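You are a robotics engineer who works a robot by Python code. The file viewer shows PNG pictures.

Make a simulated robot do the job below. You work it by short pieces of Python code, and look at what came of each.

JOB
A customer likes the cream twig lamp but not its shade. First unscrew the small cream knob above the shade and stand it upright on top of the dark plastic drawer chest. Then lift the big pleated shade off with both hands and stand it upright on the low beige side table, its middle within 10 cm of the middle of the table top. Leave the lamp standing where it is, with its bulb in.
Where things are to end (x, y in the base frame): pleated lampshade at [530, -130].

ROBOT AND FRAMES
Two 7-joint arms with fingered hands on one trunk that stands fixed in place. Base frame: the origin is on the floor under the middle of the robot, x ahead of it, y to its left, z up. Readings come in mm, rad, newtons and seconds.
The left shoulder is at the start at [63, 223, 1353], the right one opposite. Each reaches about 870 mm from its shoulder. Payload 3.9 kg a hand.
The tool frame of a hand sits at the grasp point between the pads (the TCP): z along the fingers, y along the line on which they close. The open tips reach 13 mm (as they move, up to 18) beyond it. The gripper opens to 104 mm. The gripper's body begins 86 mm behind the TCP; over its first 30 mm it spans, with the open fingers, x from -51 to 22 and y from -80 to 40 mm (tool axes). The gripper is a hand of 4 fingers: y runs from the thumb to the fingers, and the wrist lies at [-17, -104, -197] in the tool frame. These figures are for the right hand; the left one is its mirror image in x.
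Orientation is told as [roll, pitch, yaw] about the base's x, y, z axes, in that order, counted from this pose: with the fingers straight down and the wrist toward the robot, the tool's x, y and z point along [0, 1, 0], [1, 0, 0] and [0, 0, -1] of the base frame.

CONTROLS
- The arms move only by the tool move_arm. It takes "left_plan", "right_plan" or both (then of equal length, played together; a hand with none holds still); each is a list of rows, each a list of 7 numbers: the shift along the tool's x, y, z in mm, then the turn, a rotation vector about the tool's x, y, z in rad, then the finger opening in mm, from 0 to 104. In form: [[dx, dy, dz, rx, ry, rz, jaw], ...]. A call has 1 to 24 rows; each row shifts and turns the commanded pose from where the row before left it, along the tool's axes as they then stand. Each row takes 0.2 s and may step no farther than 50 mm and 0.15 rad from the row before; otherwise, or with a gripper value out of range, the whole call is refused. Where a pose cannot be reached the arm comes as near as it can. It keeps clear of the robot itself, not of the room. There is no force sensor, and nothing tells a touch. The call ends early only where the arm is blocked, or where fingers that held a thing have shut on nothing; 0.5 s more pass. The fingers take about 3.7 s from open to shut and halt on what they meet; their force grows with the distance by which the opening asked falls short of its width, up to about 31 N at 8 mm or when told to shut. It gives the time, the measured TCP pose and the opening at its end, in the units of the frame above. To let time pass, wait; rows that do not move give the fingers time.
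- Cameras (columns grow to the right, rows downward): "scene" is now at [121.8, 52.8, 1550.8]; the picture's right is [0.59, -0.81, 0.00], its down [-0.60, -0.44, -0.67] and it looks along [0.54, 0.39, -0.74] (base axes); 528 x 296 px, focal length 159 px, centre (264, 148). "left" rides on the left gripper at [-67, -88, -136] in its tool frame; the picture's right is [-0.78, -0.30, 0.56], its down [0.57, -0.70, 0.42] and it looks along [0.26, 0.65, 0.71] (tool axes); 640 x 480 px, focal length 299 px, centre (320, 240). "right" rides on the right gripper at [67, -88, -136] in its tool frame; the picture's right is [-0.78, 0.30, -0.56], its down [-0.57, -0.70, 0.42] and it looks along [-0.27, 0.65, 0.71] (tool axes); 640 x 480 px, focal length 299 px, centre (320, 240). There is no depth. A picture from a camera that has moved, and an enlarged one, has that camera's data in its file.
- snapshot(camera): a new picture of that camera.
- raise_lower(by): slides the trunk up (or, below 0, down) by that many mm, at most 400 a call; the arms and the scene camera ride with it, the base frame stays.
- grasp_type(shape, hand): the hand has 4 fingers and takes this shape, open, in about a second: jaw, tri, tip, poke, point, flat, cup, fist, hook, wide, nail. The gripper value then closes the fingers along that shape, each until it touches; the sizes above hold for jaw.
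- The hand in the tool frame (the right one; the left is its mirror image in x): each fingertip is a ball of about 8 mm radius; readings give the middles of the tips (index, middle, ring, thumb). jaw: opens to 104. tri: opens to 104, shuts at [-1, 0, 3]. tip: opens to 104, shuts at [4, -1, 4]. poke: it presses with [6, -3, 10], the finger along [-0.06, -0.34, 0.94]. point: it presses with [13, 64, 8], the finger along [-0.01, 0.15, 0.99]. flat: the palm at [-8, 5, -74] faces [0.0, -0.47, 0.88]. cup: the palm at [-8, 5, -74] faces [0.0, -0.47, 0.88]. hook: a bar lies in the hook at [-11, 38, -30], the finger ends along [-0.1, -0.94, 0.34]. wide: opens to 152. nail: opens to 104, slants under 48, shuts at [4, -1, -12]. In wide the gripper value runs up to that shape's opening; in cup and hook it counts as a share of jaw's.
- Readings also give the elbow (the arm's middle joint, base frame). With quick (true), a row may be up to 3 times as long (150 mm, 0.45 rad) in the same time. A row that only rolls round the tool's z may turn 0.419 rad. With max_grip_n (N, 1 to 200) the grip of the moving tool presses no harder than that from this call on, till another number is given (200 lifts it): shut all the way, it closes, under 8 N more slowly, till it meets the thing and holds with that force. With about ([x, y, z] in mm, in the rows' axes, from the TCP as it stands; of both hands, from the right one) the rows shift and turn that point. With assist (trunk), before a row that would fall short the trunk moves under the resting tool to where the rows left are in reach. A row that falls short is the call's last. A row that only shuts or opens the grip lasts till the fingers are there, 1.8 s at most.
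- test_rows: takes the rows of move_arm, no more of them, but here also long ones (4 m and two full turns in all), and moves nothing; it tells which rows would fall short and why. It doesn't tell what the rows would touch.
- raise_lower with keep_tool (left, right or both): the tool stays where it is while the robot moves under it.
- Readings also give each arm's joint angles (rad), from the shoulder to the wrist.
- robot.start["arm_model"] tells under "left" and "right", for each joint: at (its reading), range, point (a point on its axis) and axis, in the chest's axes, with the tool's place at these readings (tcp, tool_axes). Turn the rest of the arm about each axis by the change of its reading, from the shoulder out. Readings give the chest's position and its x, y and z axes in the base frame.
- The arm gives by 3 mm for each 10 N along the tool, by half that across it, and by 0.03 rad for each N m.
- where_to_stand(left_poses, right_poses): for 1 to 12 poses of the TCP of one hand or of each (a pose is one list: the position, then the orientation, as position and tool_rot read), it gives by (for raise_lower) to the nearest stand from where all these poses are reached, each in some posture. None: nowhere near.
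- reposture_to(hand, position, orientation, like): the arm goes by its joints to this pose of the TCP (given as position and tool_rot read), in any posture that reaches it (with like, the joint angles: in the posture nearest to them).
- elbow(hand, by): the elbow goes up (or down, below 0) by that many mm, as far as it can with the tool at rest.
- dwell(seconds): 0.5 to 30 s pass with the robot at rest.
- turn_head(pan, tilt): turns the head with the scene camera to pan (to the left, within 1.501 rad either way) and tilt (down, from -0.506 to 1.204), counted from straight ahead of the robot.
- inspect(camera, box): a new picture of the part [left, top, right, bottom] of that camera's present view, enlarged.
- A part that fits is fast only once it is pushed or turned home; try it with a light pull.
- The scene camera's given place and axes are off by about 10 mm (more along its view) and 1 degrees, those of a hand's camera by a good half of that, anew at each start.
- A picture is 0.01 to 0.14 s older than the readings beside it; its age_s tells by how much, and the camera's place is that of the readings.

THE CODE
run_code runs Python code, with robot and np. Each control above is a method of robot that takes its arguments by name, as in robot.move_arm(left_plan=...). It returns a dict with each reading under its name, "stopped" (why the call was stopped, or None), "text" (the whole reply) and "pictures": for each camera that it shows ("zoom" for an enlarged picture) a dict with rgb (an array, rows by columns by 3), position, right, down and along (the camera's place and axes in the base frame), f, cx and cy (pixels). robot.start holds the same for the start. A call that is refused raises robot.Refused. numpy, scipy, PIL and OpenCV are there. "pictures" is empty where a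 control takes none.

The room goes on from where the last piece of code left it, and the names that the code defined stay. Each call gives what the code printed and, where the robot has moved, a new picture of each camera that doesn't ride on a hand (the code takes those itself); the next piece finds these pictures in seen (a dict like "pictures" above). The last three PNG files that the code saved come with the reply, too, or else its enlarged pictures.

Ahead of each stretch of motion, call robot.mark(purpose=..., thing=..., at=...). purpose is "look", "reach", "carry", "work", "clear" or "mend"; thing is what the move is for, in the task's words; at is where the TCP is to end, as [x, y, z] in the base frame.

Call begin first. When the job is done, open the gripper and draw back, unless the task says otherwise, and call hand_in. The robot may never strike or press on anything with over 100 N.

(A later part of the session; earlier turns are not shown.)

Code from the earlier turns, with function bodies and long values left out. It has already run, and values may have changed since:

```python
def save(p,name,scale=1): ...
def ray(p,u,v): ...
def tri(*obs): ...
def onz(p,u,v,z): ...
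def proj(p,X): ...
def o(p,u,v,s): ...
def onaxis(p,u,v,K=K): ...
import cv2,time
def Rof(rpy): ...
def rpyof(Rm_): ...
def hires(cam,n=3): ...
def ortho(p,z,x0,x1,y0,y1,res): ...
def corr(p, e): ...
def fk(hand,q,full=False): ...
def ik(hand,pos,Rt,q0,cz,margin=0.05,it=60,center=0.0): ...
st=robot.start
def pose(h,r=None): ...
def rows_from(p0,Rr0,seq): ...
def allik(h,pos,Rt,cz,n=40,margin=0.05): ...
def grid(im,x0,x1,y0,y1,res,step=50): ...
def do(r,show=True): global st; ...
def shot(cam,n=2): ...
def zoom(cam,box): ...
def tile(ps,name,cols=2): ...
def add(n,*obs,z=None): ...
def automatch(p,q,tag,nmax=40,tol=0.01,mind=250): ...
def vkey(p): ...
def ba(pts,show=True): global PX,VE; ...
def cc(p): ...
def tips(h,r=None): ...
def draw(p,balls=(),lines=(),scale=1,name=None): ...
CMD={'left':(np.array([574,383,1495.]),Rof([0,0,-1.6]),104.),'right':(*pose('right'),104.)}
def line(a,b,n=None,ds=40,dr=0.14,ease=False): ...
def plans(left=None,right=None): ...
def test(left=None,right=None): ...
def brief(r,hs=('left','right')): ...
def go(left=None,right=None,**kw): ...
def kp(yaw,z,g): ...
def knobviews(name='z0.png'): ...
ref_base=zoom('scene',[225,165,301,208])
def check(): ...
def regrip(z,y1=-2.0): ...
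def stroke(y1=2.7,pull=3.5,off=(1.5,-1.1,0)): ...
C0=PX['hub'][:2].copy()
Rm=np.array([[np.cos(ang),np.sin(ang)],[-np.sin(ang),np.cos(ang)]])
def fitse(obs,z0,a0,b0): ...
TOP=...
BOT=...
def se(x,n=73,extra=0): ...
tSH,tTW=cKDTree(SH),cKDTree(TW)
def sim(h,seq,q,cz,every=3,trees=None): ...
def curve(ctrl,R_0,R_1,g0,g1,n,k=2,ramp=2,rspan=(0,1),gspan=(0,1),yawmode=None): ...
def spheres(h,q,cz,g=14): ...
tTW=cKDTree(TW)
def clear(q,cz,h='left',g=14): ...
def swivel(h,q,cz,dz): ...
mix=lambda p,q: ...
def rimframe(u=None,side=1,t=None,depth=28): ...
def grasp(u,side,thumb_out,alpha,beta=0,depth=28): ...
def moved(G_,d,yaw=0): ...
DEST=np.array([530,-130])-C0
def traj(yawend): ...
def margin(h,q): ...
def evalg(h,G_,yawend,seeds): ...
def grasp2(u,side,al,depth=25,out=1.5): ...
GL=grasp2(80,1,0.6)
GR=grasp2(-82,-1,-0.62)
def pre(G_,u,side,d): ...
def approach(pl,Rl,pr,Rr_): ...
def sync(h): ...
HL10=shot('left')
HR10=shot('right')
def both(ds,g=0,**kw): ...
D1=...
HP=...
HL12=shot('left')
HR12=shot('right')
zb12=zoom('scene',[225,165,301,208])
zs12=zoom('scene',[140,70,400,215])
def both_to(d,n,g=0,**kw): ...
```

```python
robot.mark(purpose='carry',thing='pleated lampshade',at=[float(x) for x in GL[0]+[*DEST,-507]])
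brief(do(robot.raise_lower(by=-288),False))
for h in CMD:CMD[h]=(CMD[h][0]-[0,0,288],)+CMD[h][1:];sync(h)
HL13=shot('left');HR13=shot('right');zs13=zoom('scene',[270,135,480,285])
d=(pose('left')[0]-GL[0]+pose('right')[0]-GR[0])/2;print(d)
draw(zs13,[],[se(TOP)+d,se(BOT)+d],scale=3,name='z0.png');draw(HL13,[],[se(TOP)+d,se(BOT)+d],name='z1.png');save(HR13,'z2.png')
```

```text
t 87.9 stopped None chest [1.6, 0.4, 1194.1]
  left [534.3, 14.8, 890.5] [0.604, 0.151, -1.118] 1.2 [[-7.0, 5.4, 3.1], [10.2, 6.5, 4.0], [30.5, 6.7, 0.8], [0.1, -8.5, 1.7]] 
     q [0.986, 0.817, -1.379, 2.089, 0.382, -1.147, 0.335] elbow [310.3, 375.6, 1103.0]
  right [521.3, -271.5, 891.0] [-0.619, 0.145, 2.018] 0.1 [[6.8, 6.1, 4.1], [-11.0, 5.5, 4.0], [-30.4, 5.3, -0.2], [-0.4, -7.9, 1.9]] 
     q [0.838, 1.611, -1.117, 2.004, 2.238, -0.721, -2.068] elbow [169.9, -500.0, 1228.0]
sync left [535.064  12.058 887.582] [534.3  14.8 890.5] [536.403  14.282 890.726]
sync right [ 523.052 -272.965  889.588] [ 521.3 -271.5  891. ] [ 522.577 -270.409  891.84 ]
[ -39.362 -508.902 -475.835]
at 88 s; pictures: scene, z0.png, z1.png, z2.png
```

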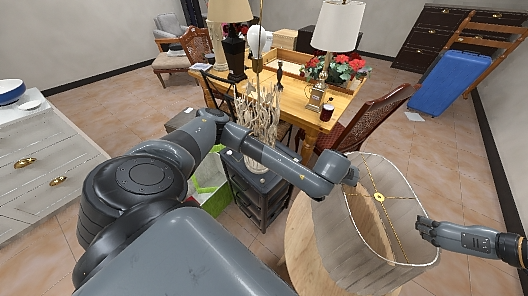

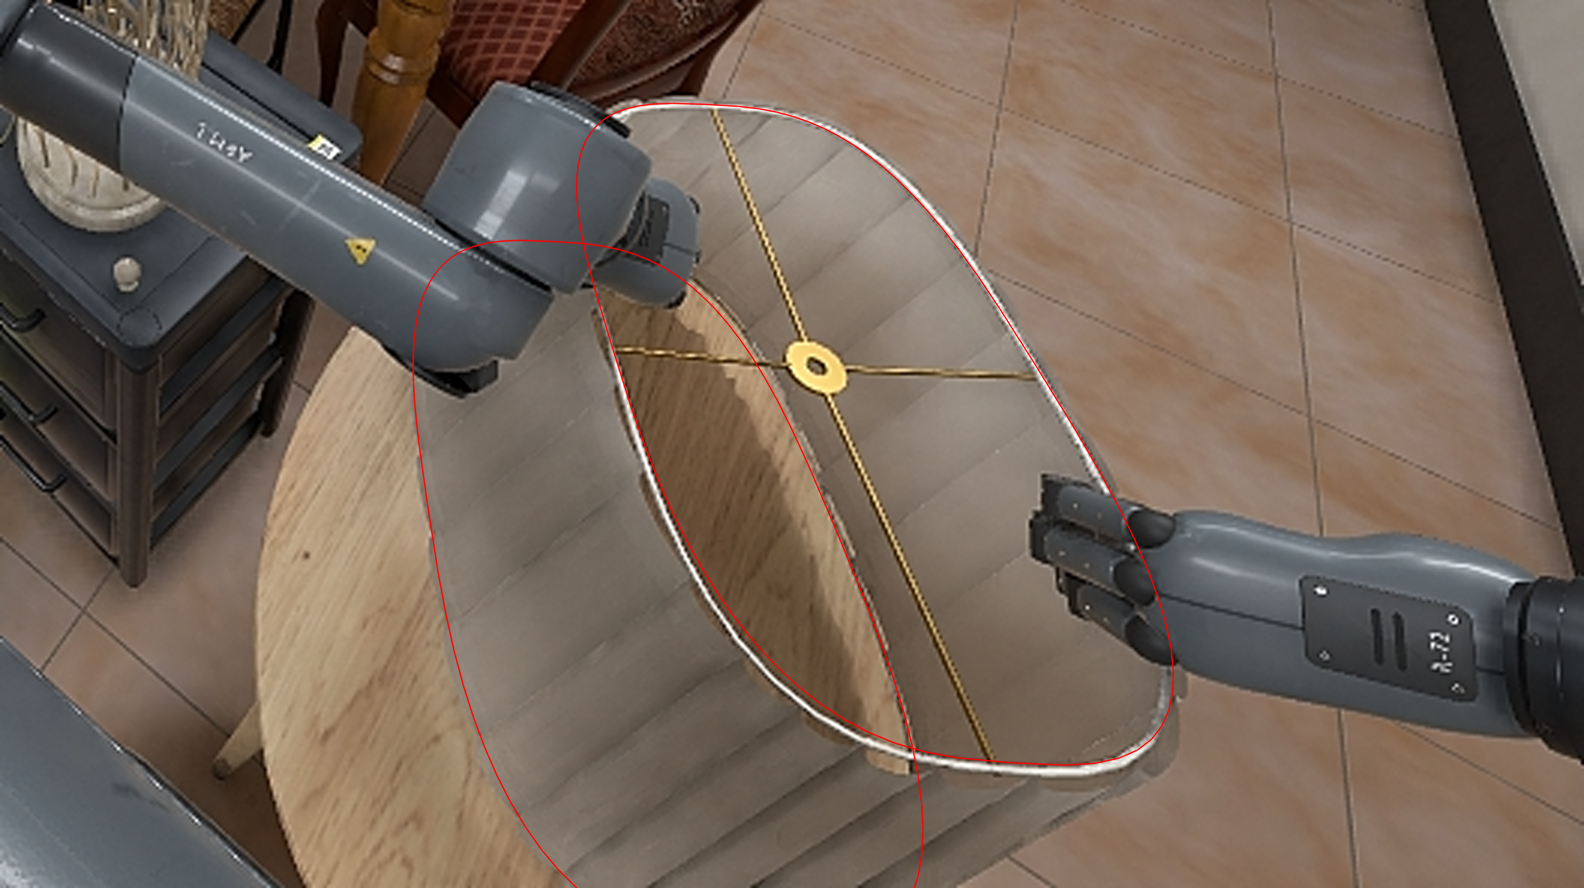

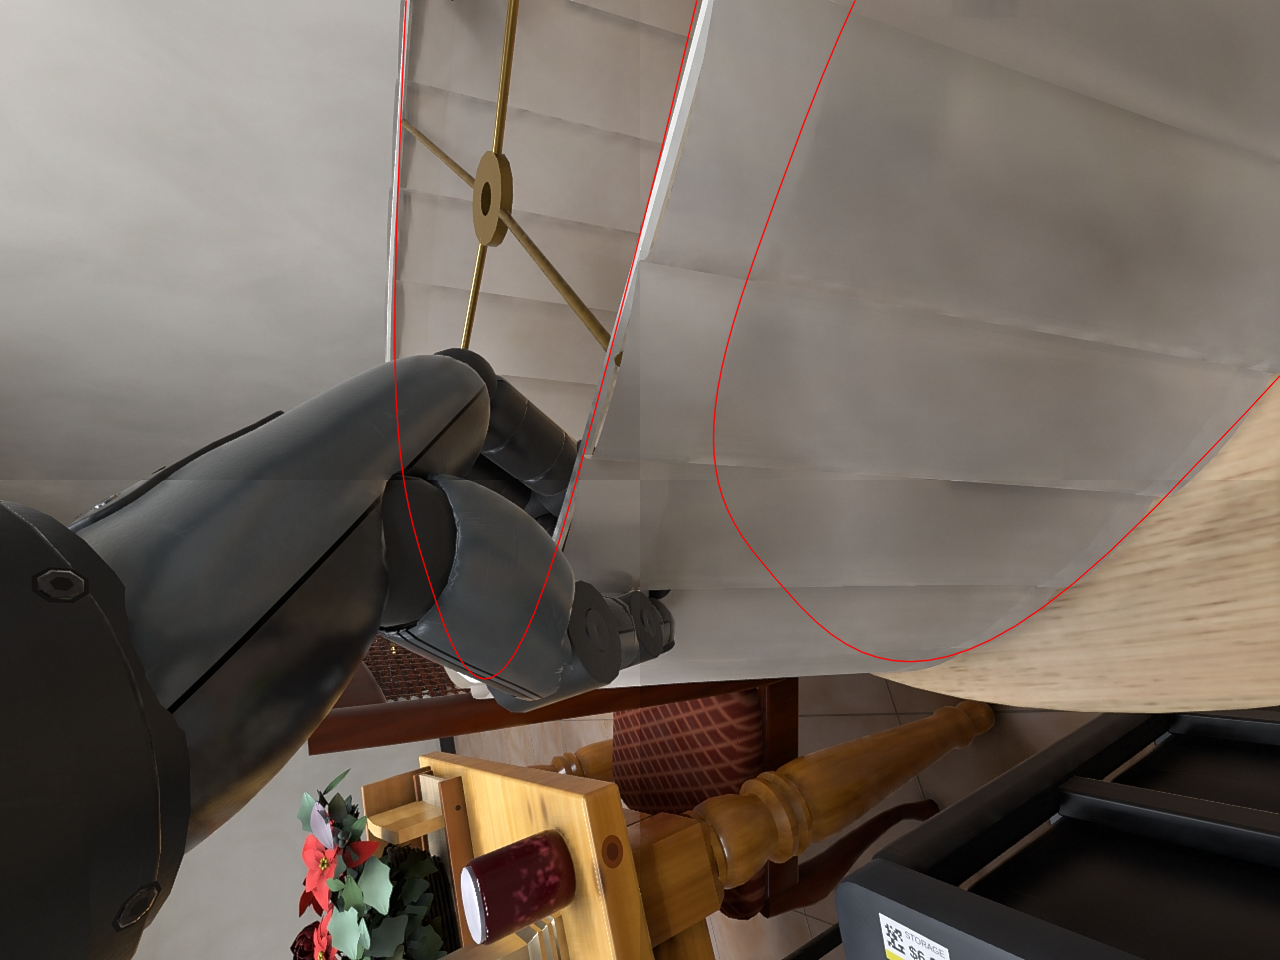

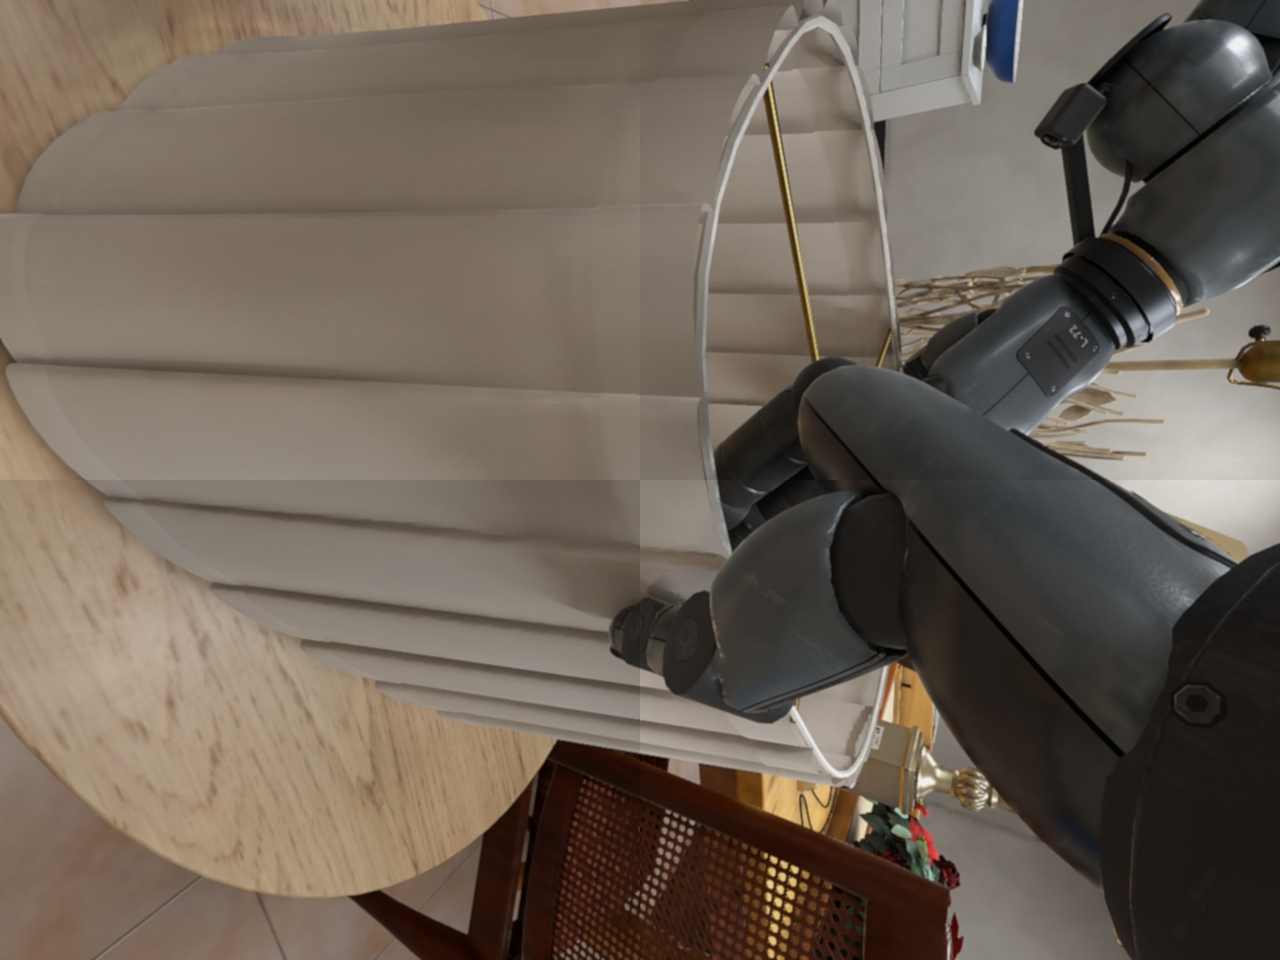

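```python
def rel(ds,g=0,**kw):
    return go(*[[(CMD[h][0]+np.array(d,float),CMD[h][1],g) for d in ds] for h in('left','right')],**kw)
robot.mark(purpose='carry',thing='pleated lampshade',at=[float(x) for x in CMD['left'][0]-[0,0,31]])
rel([[0,0,-z] for z in(4,11,18,23,27,29.5,31)])
HL14=shot('left');HR14=shot('right');zs14=zoom('scene',[270,135,480,285])
sm=lambda im:cv2.resize(im,(800,600),interpolation=cv2.INTER_AREA)
tile([sm(mix(HL10,HL14)),sm(mix(HR10,HR14)),sm(mix(HL13,HL14)),sm(mix(HR13,HR14))],'z0.png');save(zs14,'z1.png',2);print(CMD['left'][0],CMD['right'][0])
```

```text
t 90.4 stopped None chest [1.7, 0.4, 1194.1]
  left [535.6, 14.7, 858.3] [0.6, 0.156, -1.117] 1.4 [[-7.3, 5.9, 2.4], [10.2, 6.5, 4.0], [30.5, 6.7, 0.8], [0.1, -8.5, 1.7]] 
     q [0.941, 0.784, -1.412, 2.023, 0.314, -1.103, 0.347] elbow [307.4, 366.7, 1090.1]
  right [522.0, -271.6, 862.0] [-0.616, 0.143, 2.016] 0.1 [[6.8, 6.1, 4.1], [-11.0, 5.5, 4.0], [-30.3, 5.6, -1.3], [-0.4, -7.9, 1.9]] 
     q [0.798, 1.557, -1.134, 1.963, 2.204, -0.688, -2.096] elbow [175.3, -496.4, 1210.0]
  ! left joints allow a turn about the tool's z of: [3.665, -2.269]
  ! right joints allow a turn about the tool's z of: [2.269, -3.316]
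[535.351  14.541 859.613] [ 521.938 -270.955  860.42 ]
at 90 s; pictures: scene, z0.png, z1.png
```

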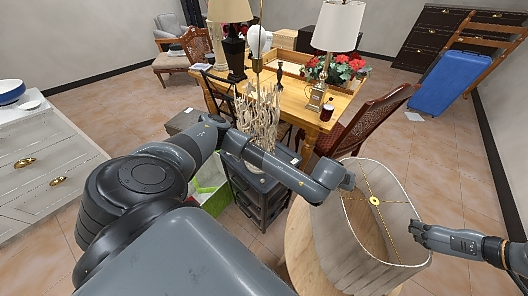

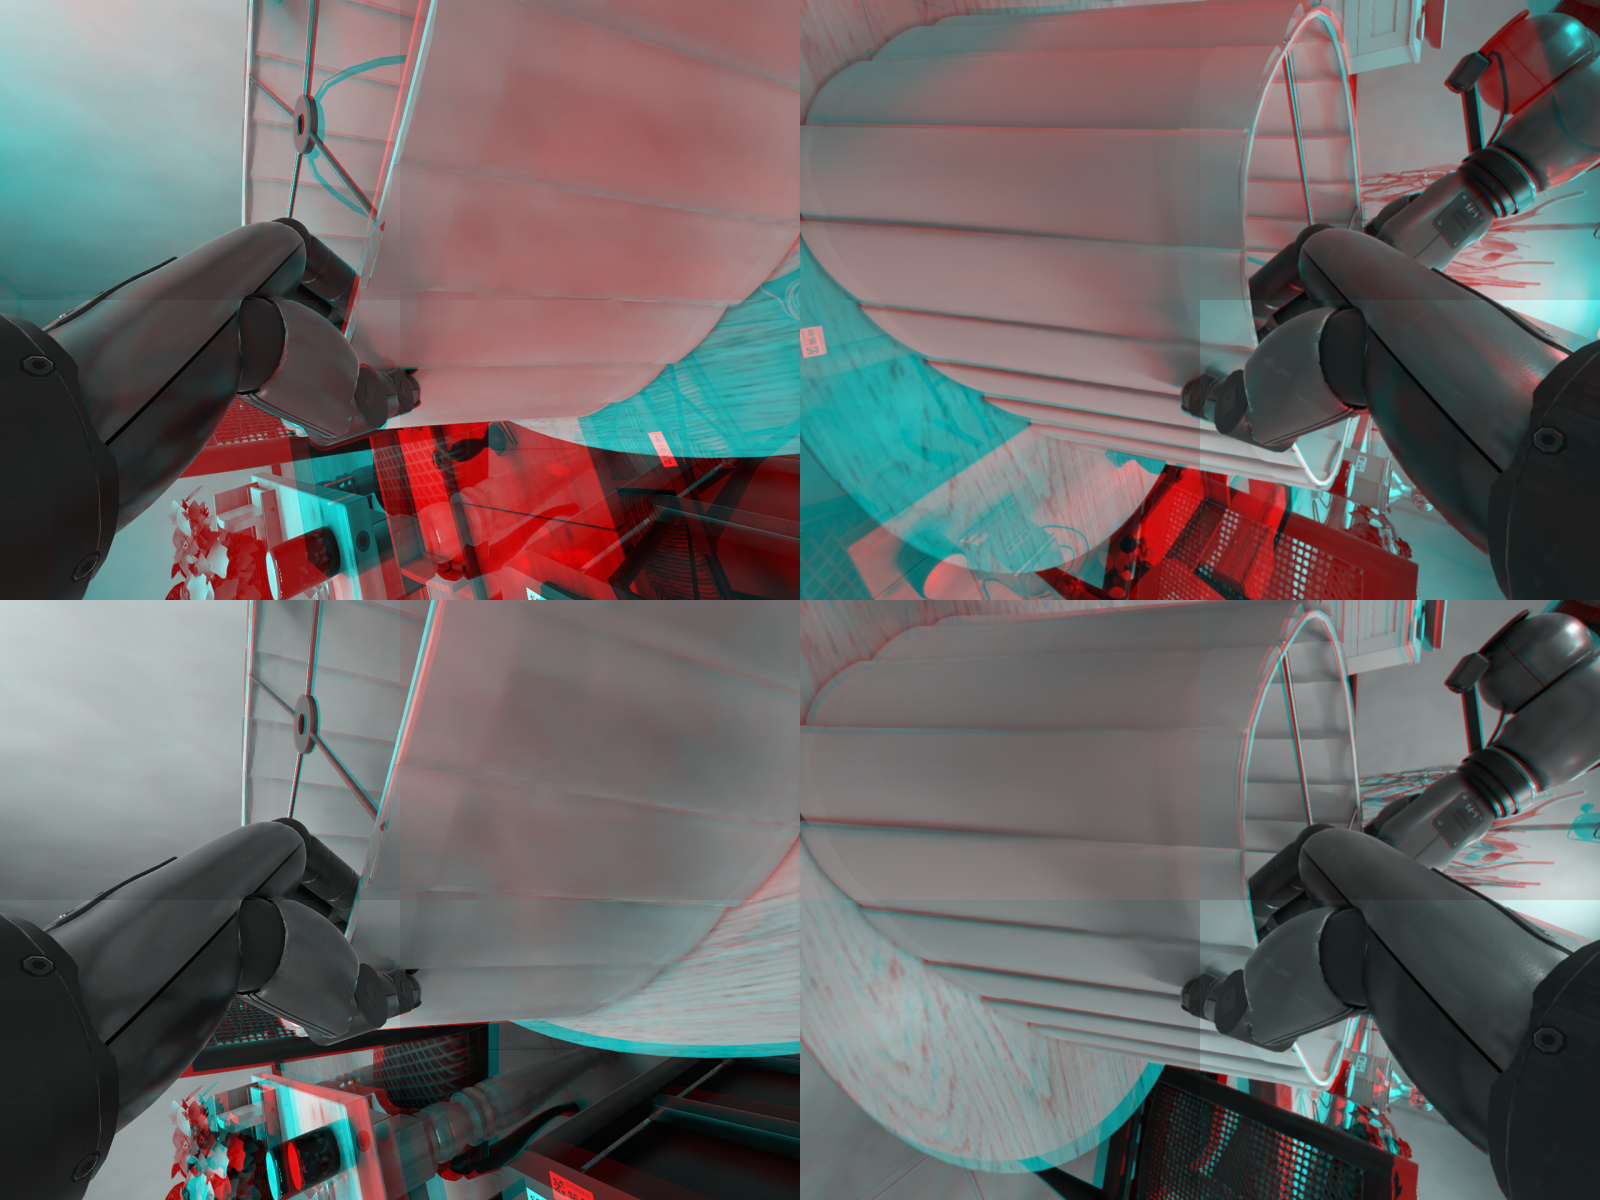

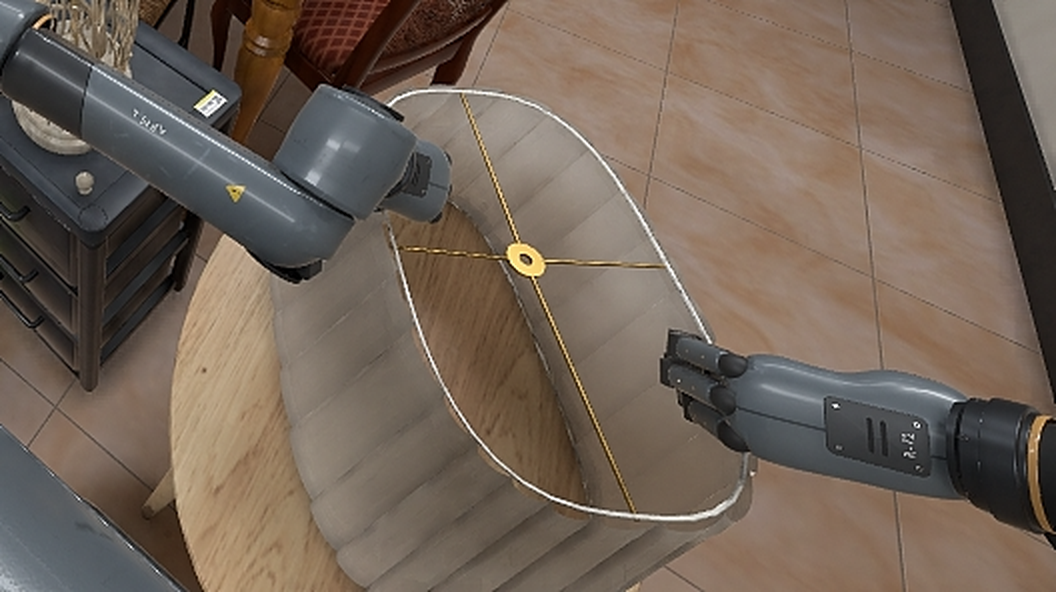

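```python
robot.mark(purpose='carry',thing='pleated lampshade',at=[float(x) for x in CMD['left'][0]-[0,0,3]])
rel([[0,0,-1.5],[0,0,-3]])
out={}
for h,sy in(('left',1),('right',-1)):
    p,Rr,_=CMD[h]
    out[h]=[(p,Rr,14),(p,Rr,46)]+curve([p,p+[0,-sy*8,110],p+[-60,sy*35,150]],Rr,Rr,46,80,8)
sim('left',out['left'],np.array(st['left_joint angles']),1194,every=3,trees=(tTW,));test(out['left'],out['right'])
robot.mark(purpose='clear',thing='pleated lampshade',at=[float(x) for x in out['left'][-1][0]])
go(out['left'],out['right'])
HS15=shot('scene',3);HL15=shot('left');HR15=shot('right')
save(HS15,'z0.png');save(HL15,'z1.png');save(HR15,'z2.png')
```

```text
t 91.2 stopped None chest [1.2, 0.1, 1194.1]
  left [535.5, 12.4, 857.4] [0.602, 0.154, -1.118] 1.4 [[-7.3, 5.9, 2.4], [10.2, 6.5, 4.0], [30.5, 6.7, 0.8], [0.1, -8.5, 1.7]] 
     q [0.937, 0.78, -1.414, 2.019, 0.307, -1.101, 0.349] elbow [307.3, 369.0, 1084.4]
  right [521.6, -271.0, 858.9] [-0.617, 0.147, 2.016] 0.1 [[6.8, 6.1, 4.1], [-11.0, 5.5, 4.0], [-30.3, 5.6, -1.3], [-0.4, -7.9, 1.9]] 
     q [0.792, 1.552, -1.134, 1.958, 2.204, -0.684, -2.103] elbow [177.0, -497.8, 1207.3]
  ! left joints allow a turn about the tool's z of: [3.665, -2.269]
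  ! right joints allow a turn about the tool's z of: [2.269, -3.316]
2 [535.  14. 866.] err 0.000 [ 0.95  0.79 -1.4   2.04  0.32 -1.11  0.34] elb [ 307.  371. 1089.] [(82, 'fore')]
5 [523.  18. 943.] err 0.000 [ 1.04  0.87 -1.3   2.21  0.49 -1.24  0.32] elb [ 314.  384. 1124.] [(76, 'fore')]
8 [ 482.   45. 1002.] err 0.000 [ 1.06  1.03 -1.19  2.45  0.62 -1.34  0.33] elb [ 297.  415. 1155.] [(97, 'fore')]
9 [ 475.   50. 1007.] err 0.000 [ 1.06  1.05 -1.18  2.48  0.63 -1.35  0.33] elb [ 293.  420. 1158.] [(101, 'fore')]
every row is in reach
left fingertips at the last pose, as now bent (base frame): [[474.0, 43.0, 998.0], [489.0, 49.0, 1007.0], [503.0, 52.0, 1020.0], [474.0, 57.0, 1004.0]]
right fingertips at the last pose, as now bent (base frame): [[458.0, -304.0, 999.0], [470.0, -296.0, 1009.0], [481.0, -289.0, 1024.0], [467.0, -314.0, 1007.0]]
t 95.7 stopped None chest [-0.5, -0.4, 1193.3]
  left [475.5, 49.6, 1006.4] [0.603, 0.15, -1.113] 77.3 [[-10.5, 47.6, 3.2], [10.4, 48.2, 4.0], [34.1, 47.7, -0.7], [0.2, -49.1, 2.0]] 
     q [1.072, 1.058, -1.187, 2.477, 0.641, -1.349, 0.342] elbow [295.8, 422.6, 1161.7]
  right [463.2, -307.9, 1008.4] [-0.617, 0.147, 2.018] 76.8 [[11.0, 48.0, 4.2], [-10.3, 47.8, 4.0], [-34.1, 49.0, 0.7], [0.4, -49.3, 2.2]] 
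     q [0.864, 2.012, -0.955, 2.173, 2.578, -0.888, -2.169] elbow [83.7, -489.0, 1308.3]
  ! left joints allow a turn about the tool's z of: [3.84, -1.92]
  ! right joints allow a turn about the tool's z of: [1.571, -1.92]
at 96 s; pictures: scene, z0.png, z1.png, z2.png
```

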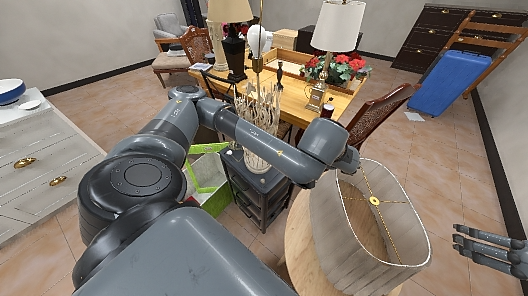

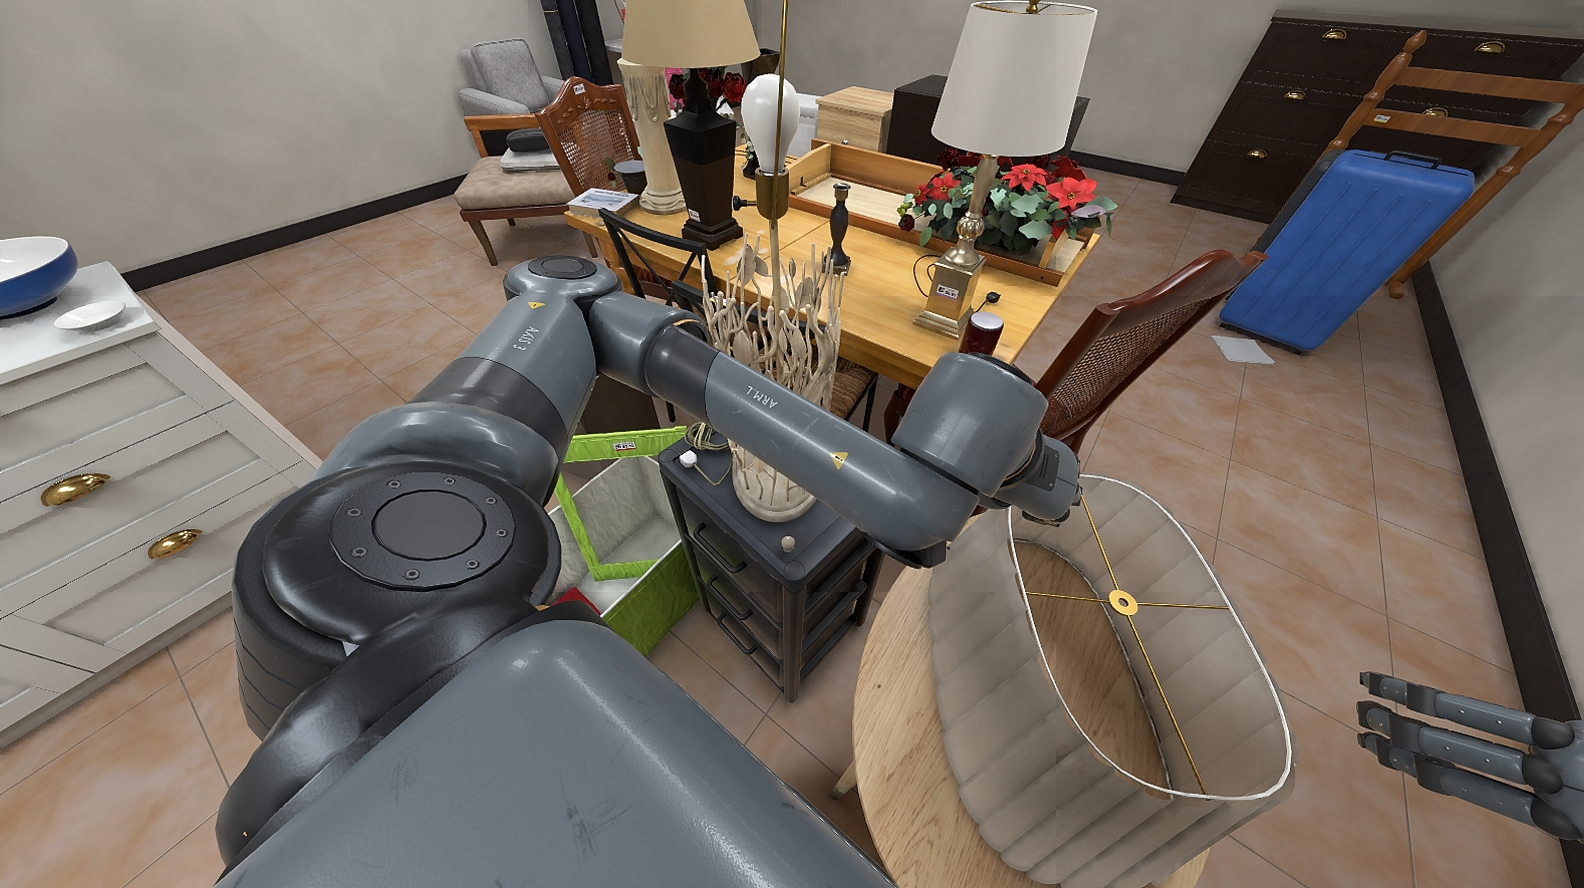

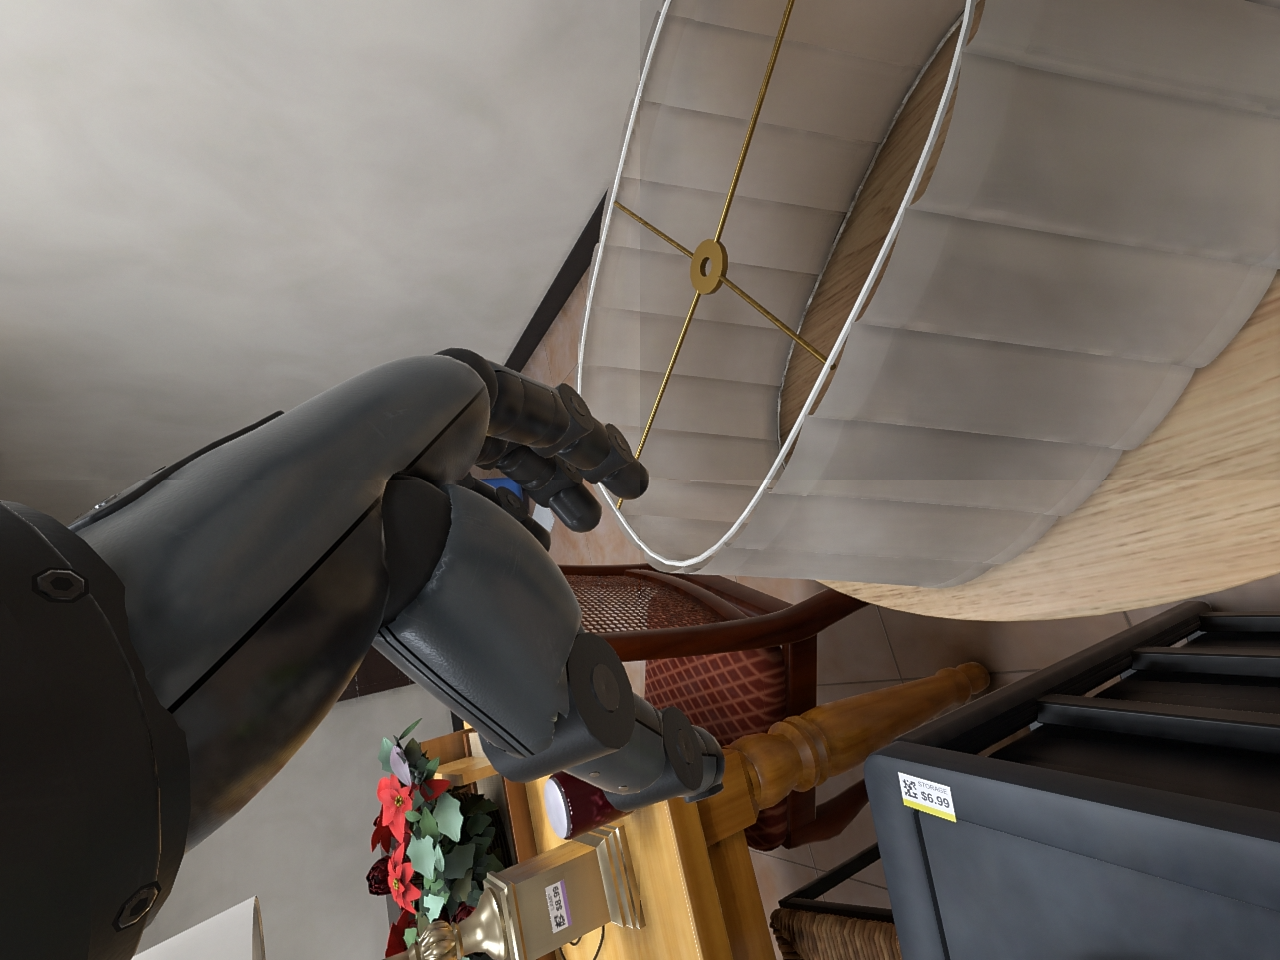

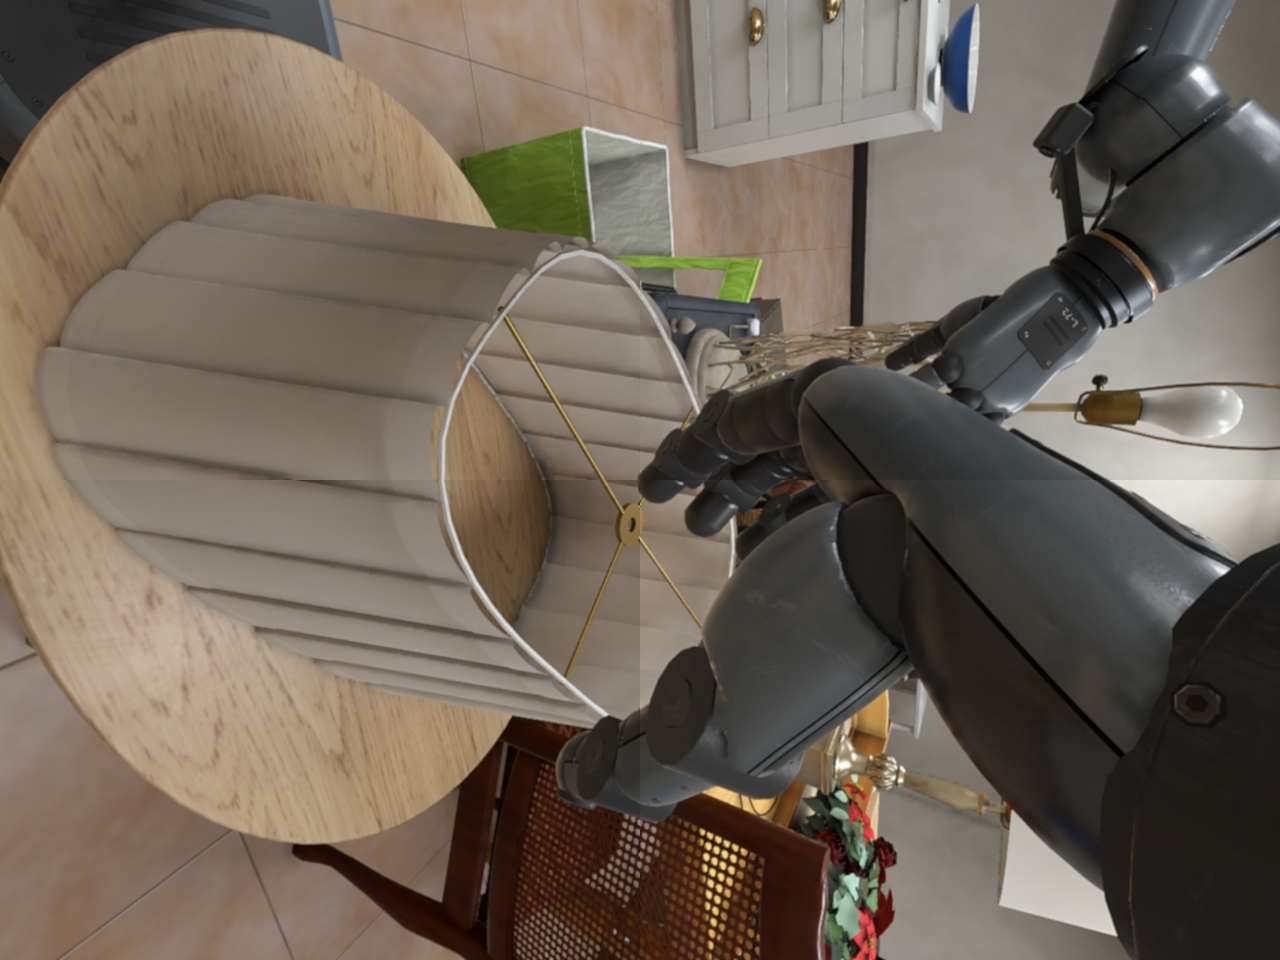

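```python
print('shade hub',tri((cc(HS15),1123,602),(cc(HL15),705,266),(cc(HR15),632,524)))
zf1=zoom('scene',[236,158,296,192]);save(zf1,'z0.png',2)
```

```text
shade hub (array([ 533.3, -129.2,  877.5]), [5.1, 1.0, 5.8])
at 96 s; pictures: z0.png
```

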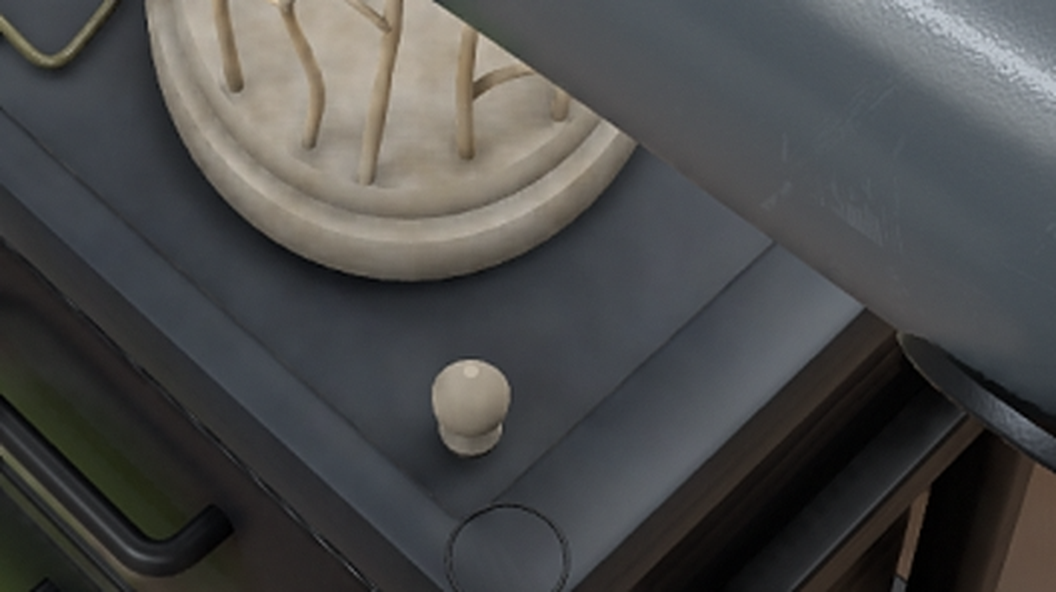

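Request:
hand_in()

```text
Handed in.
```

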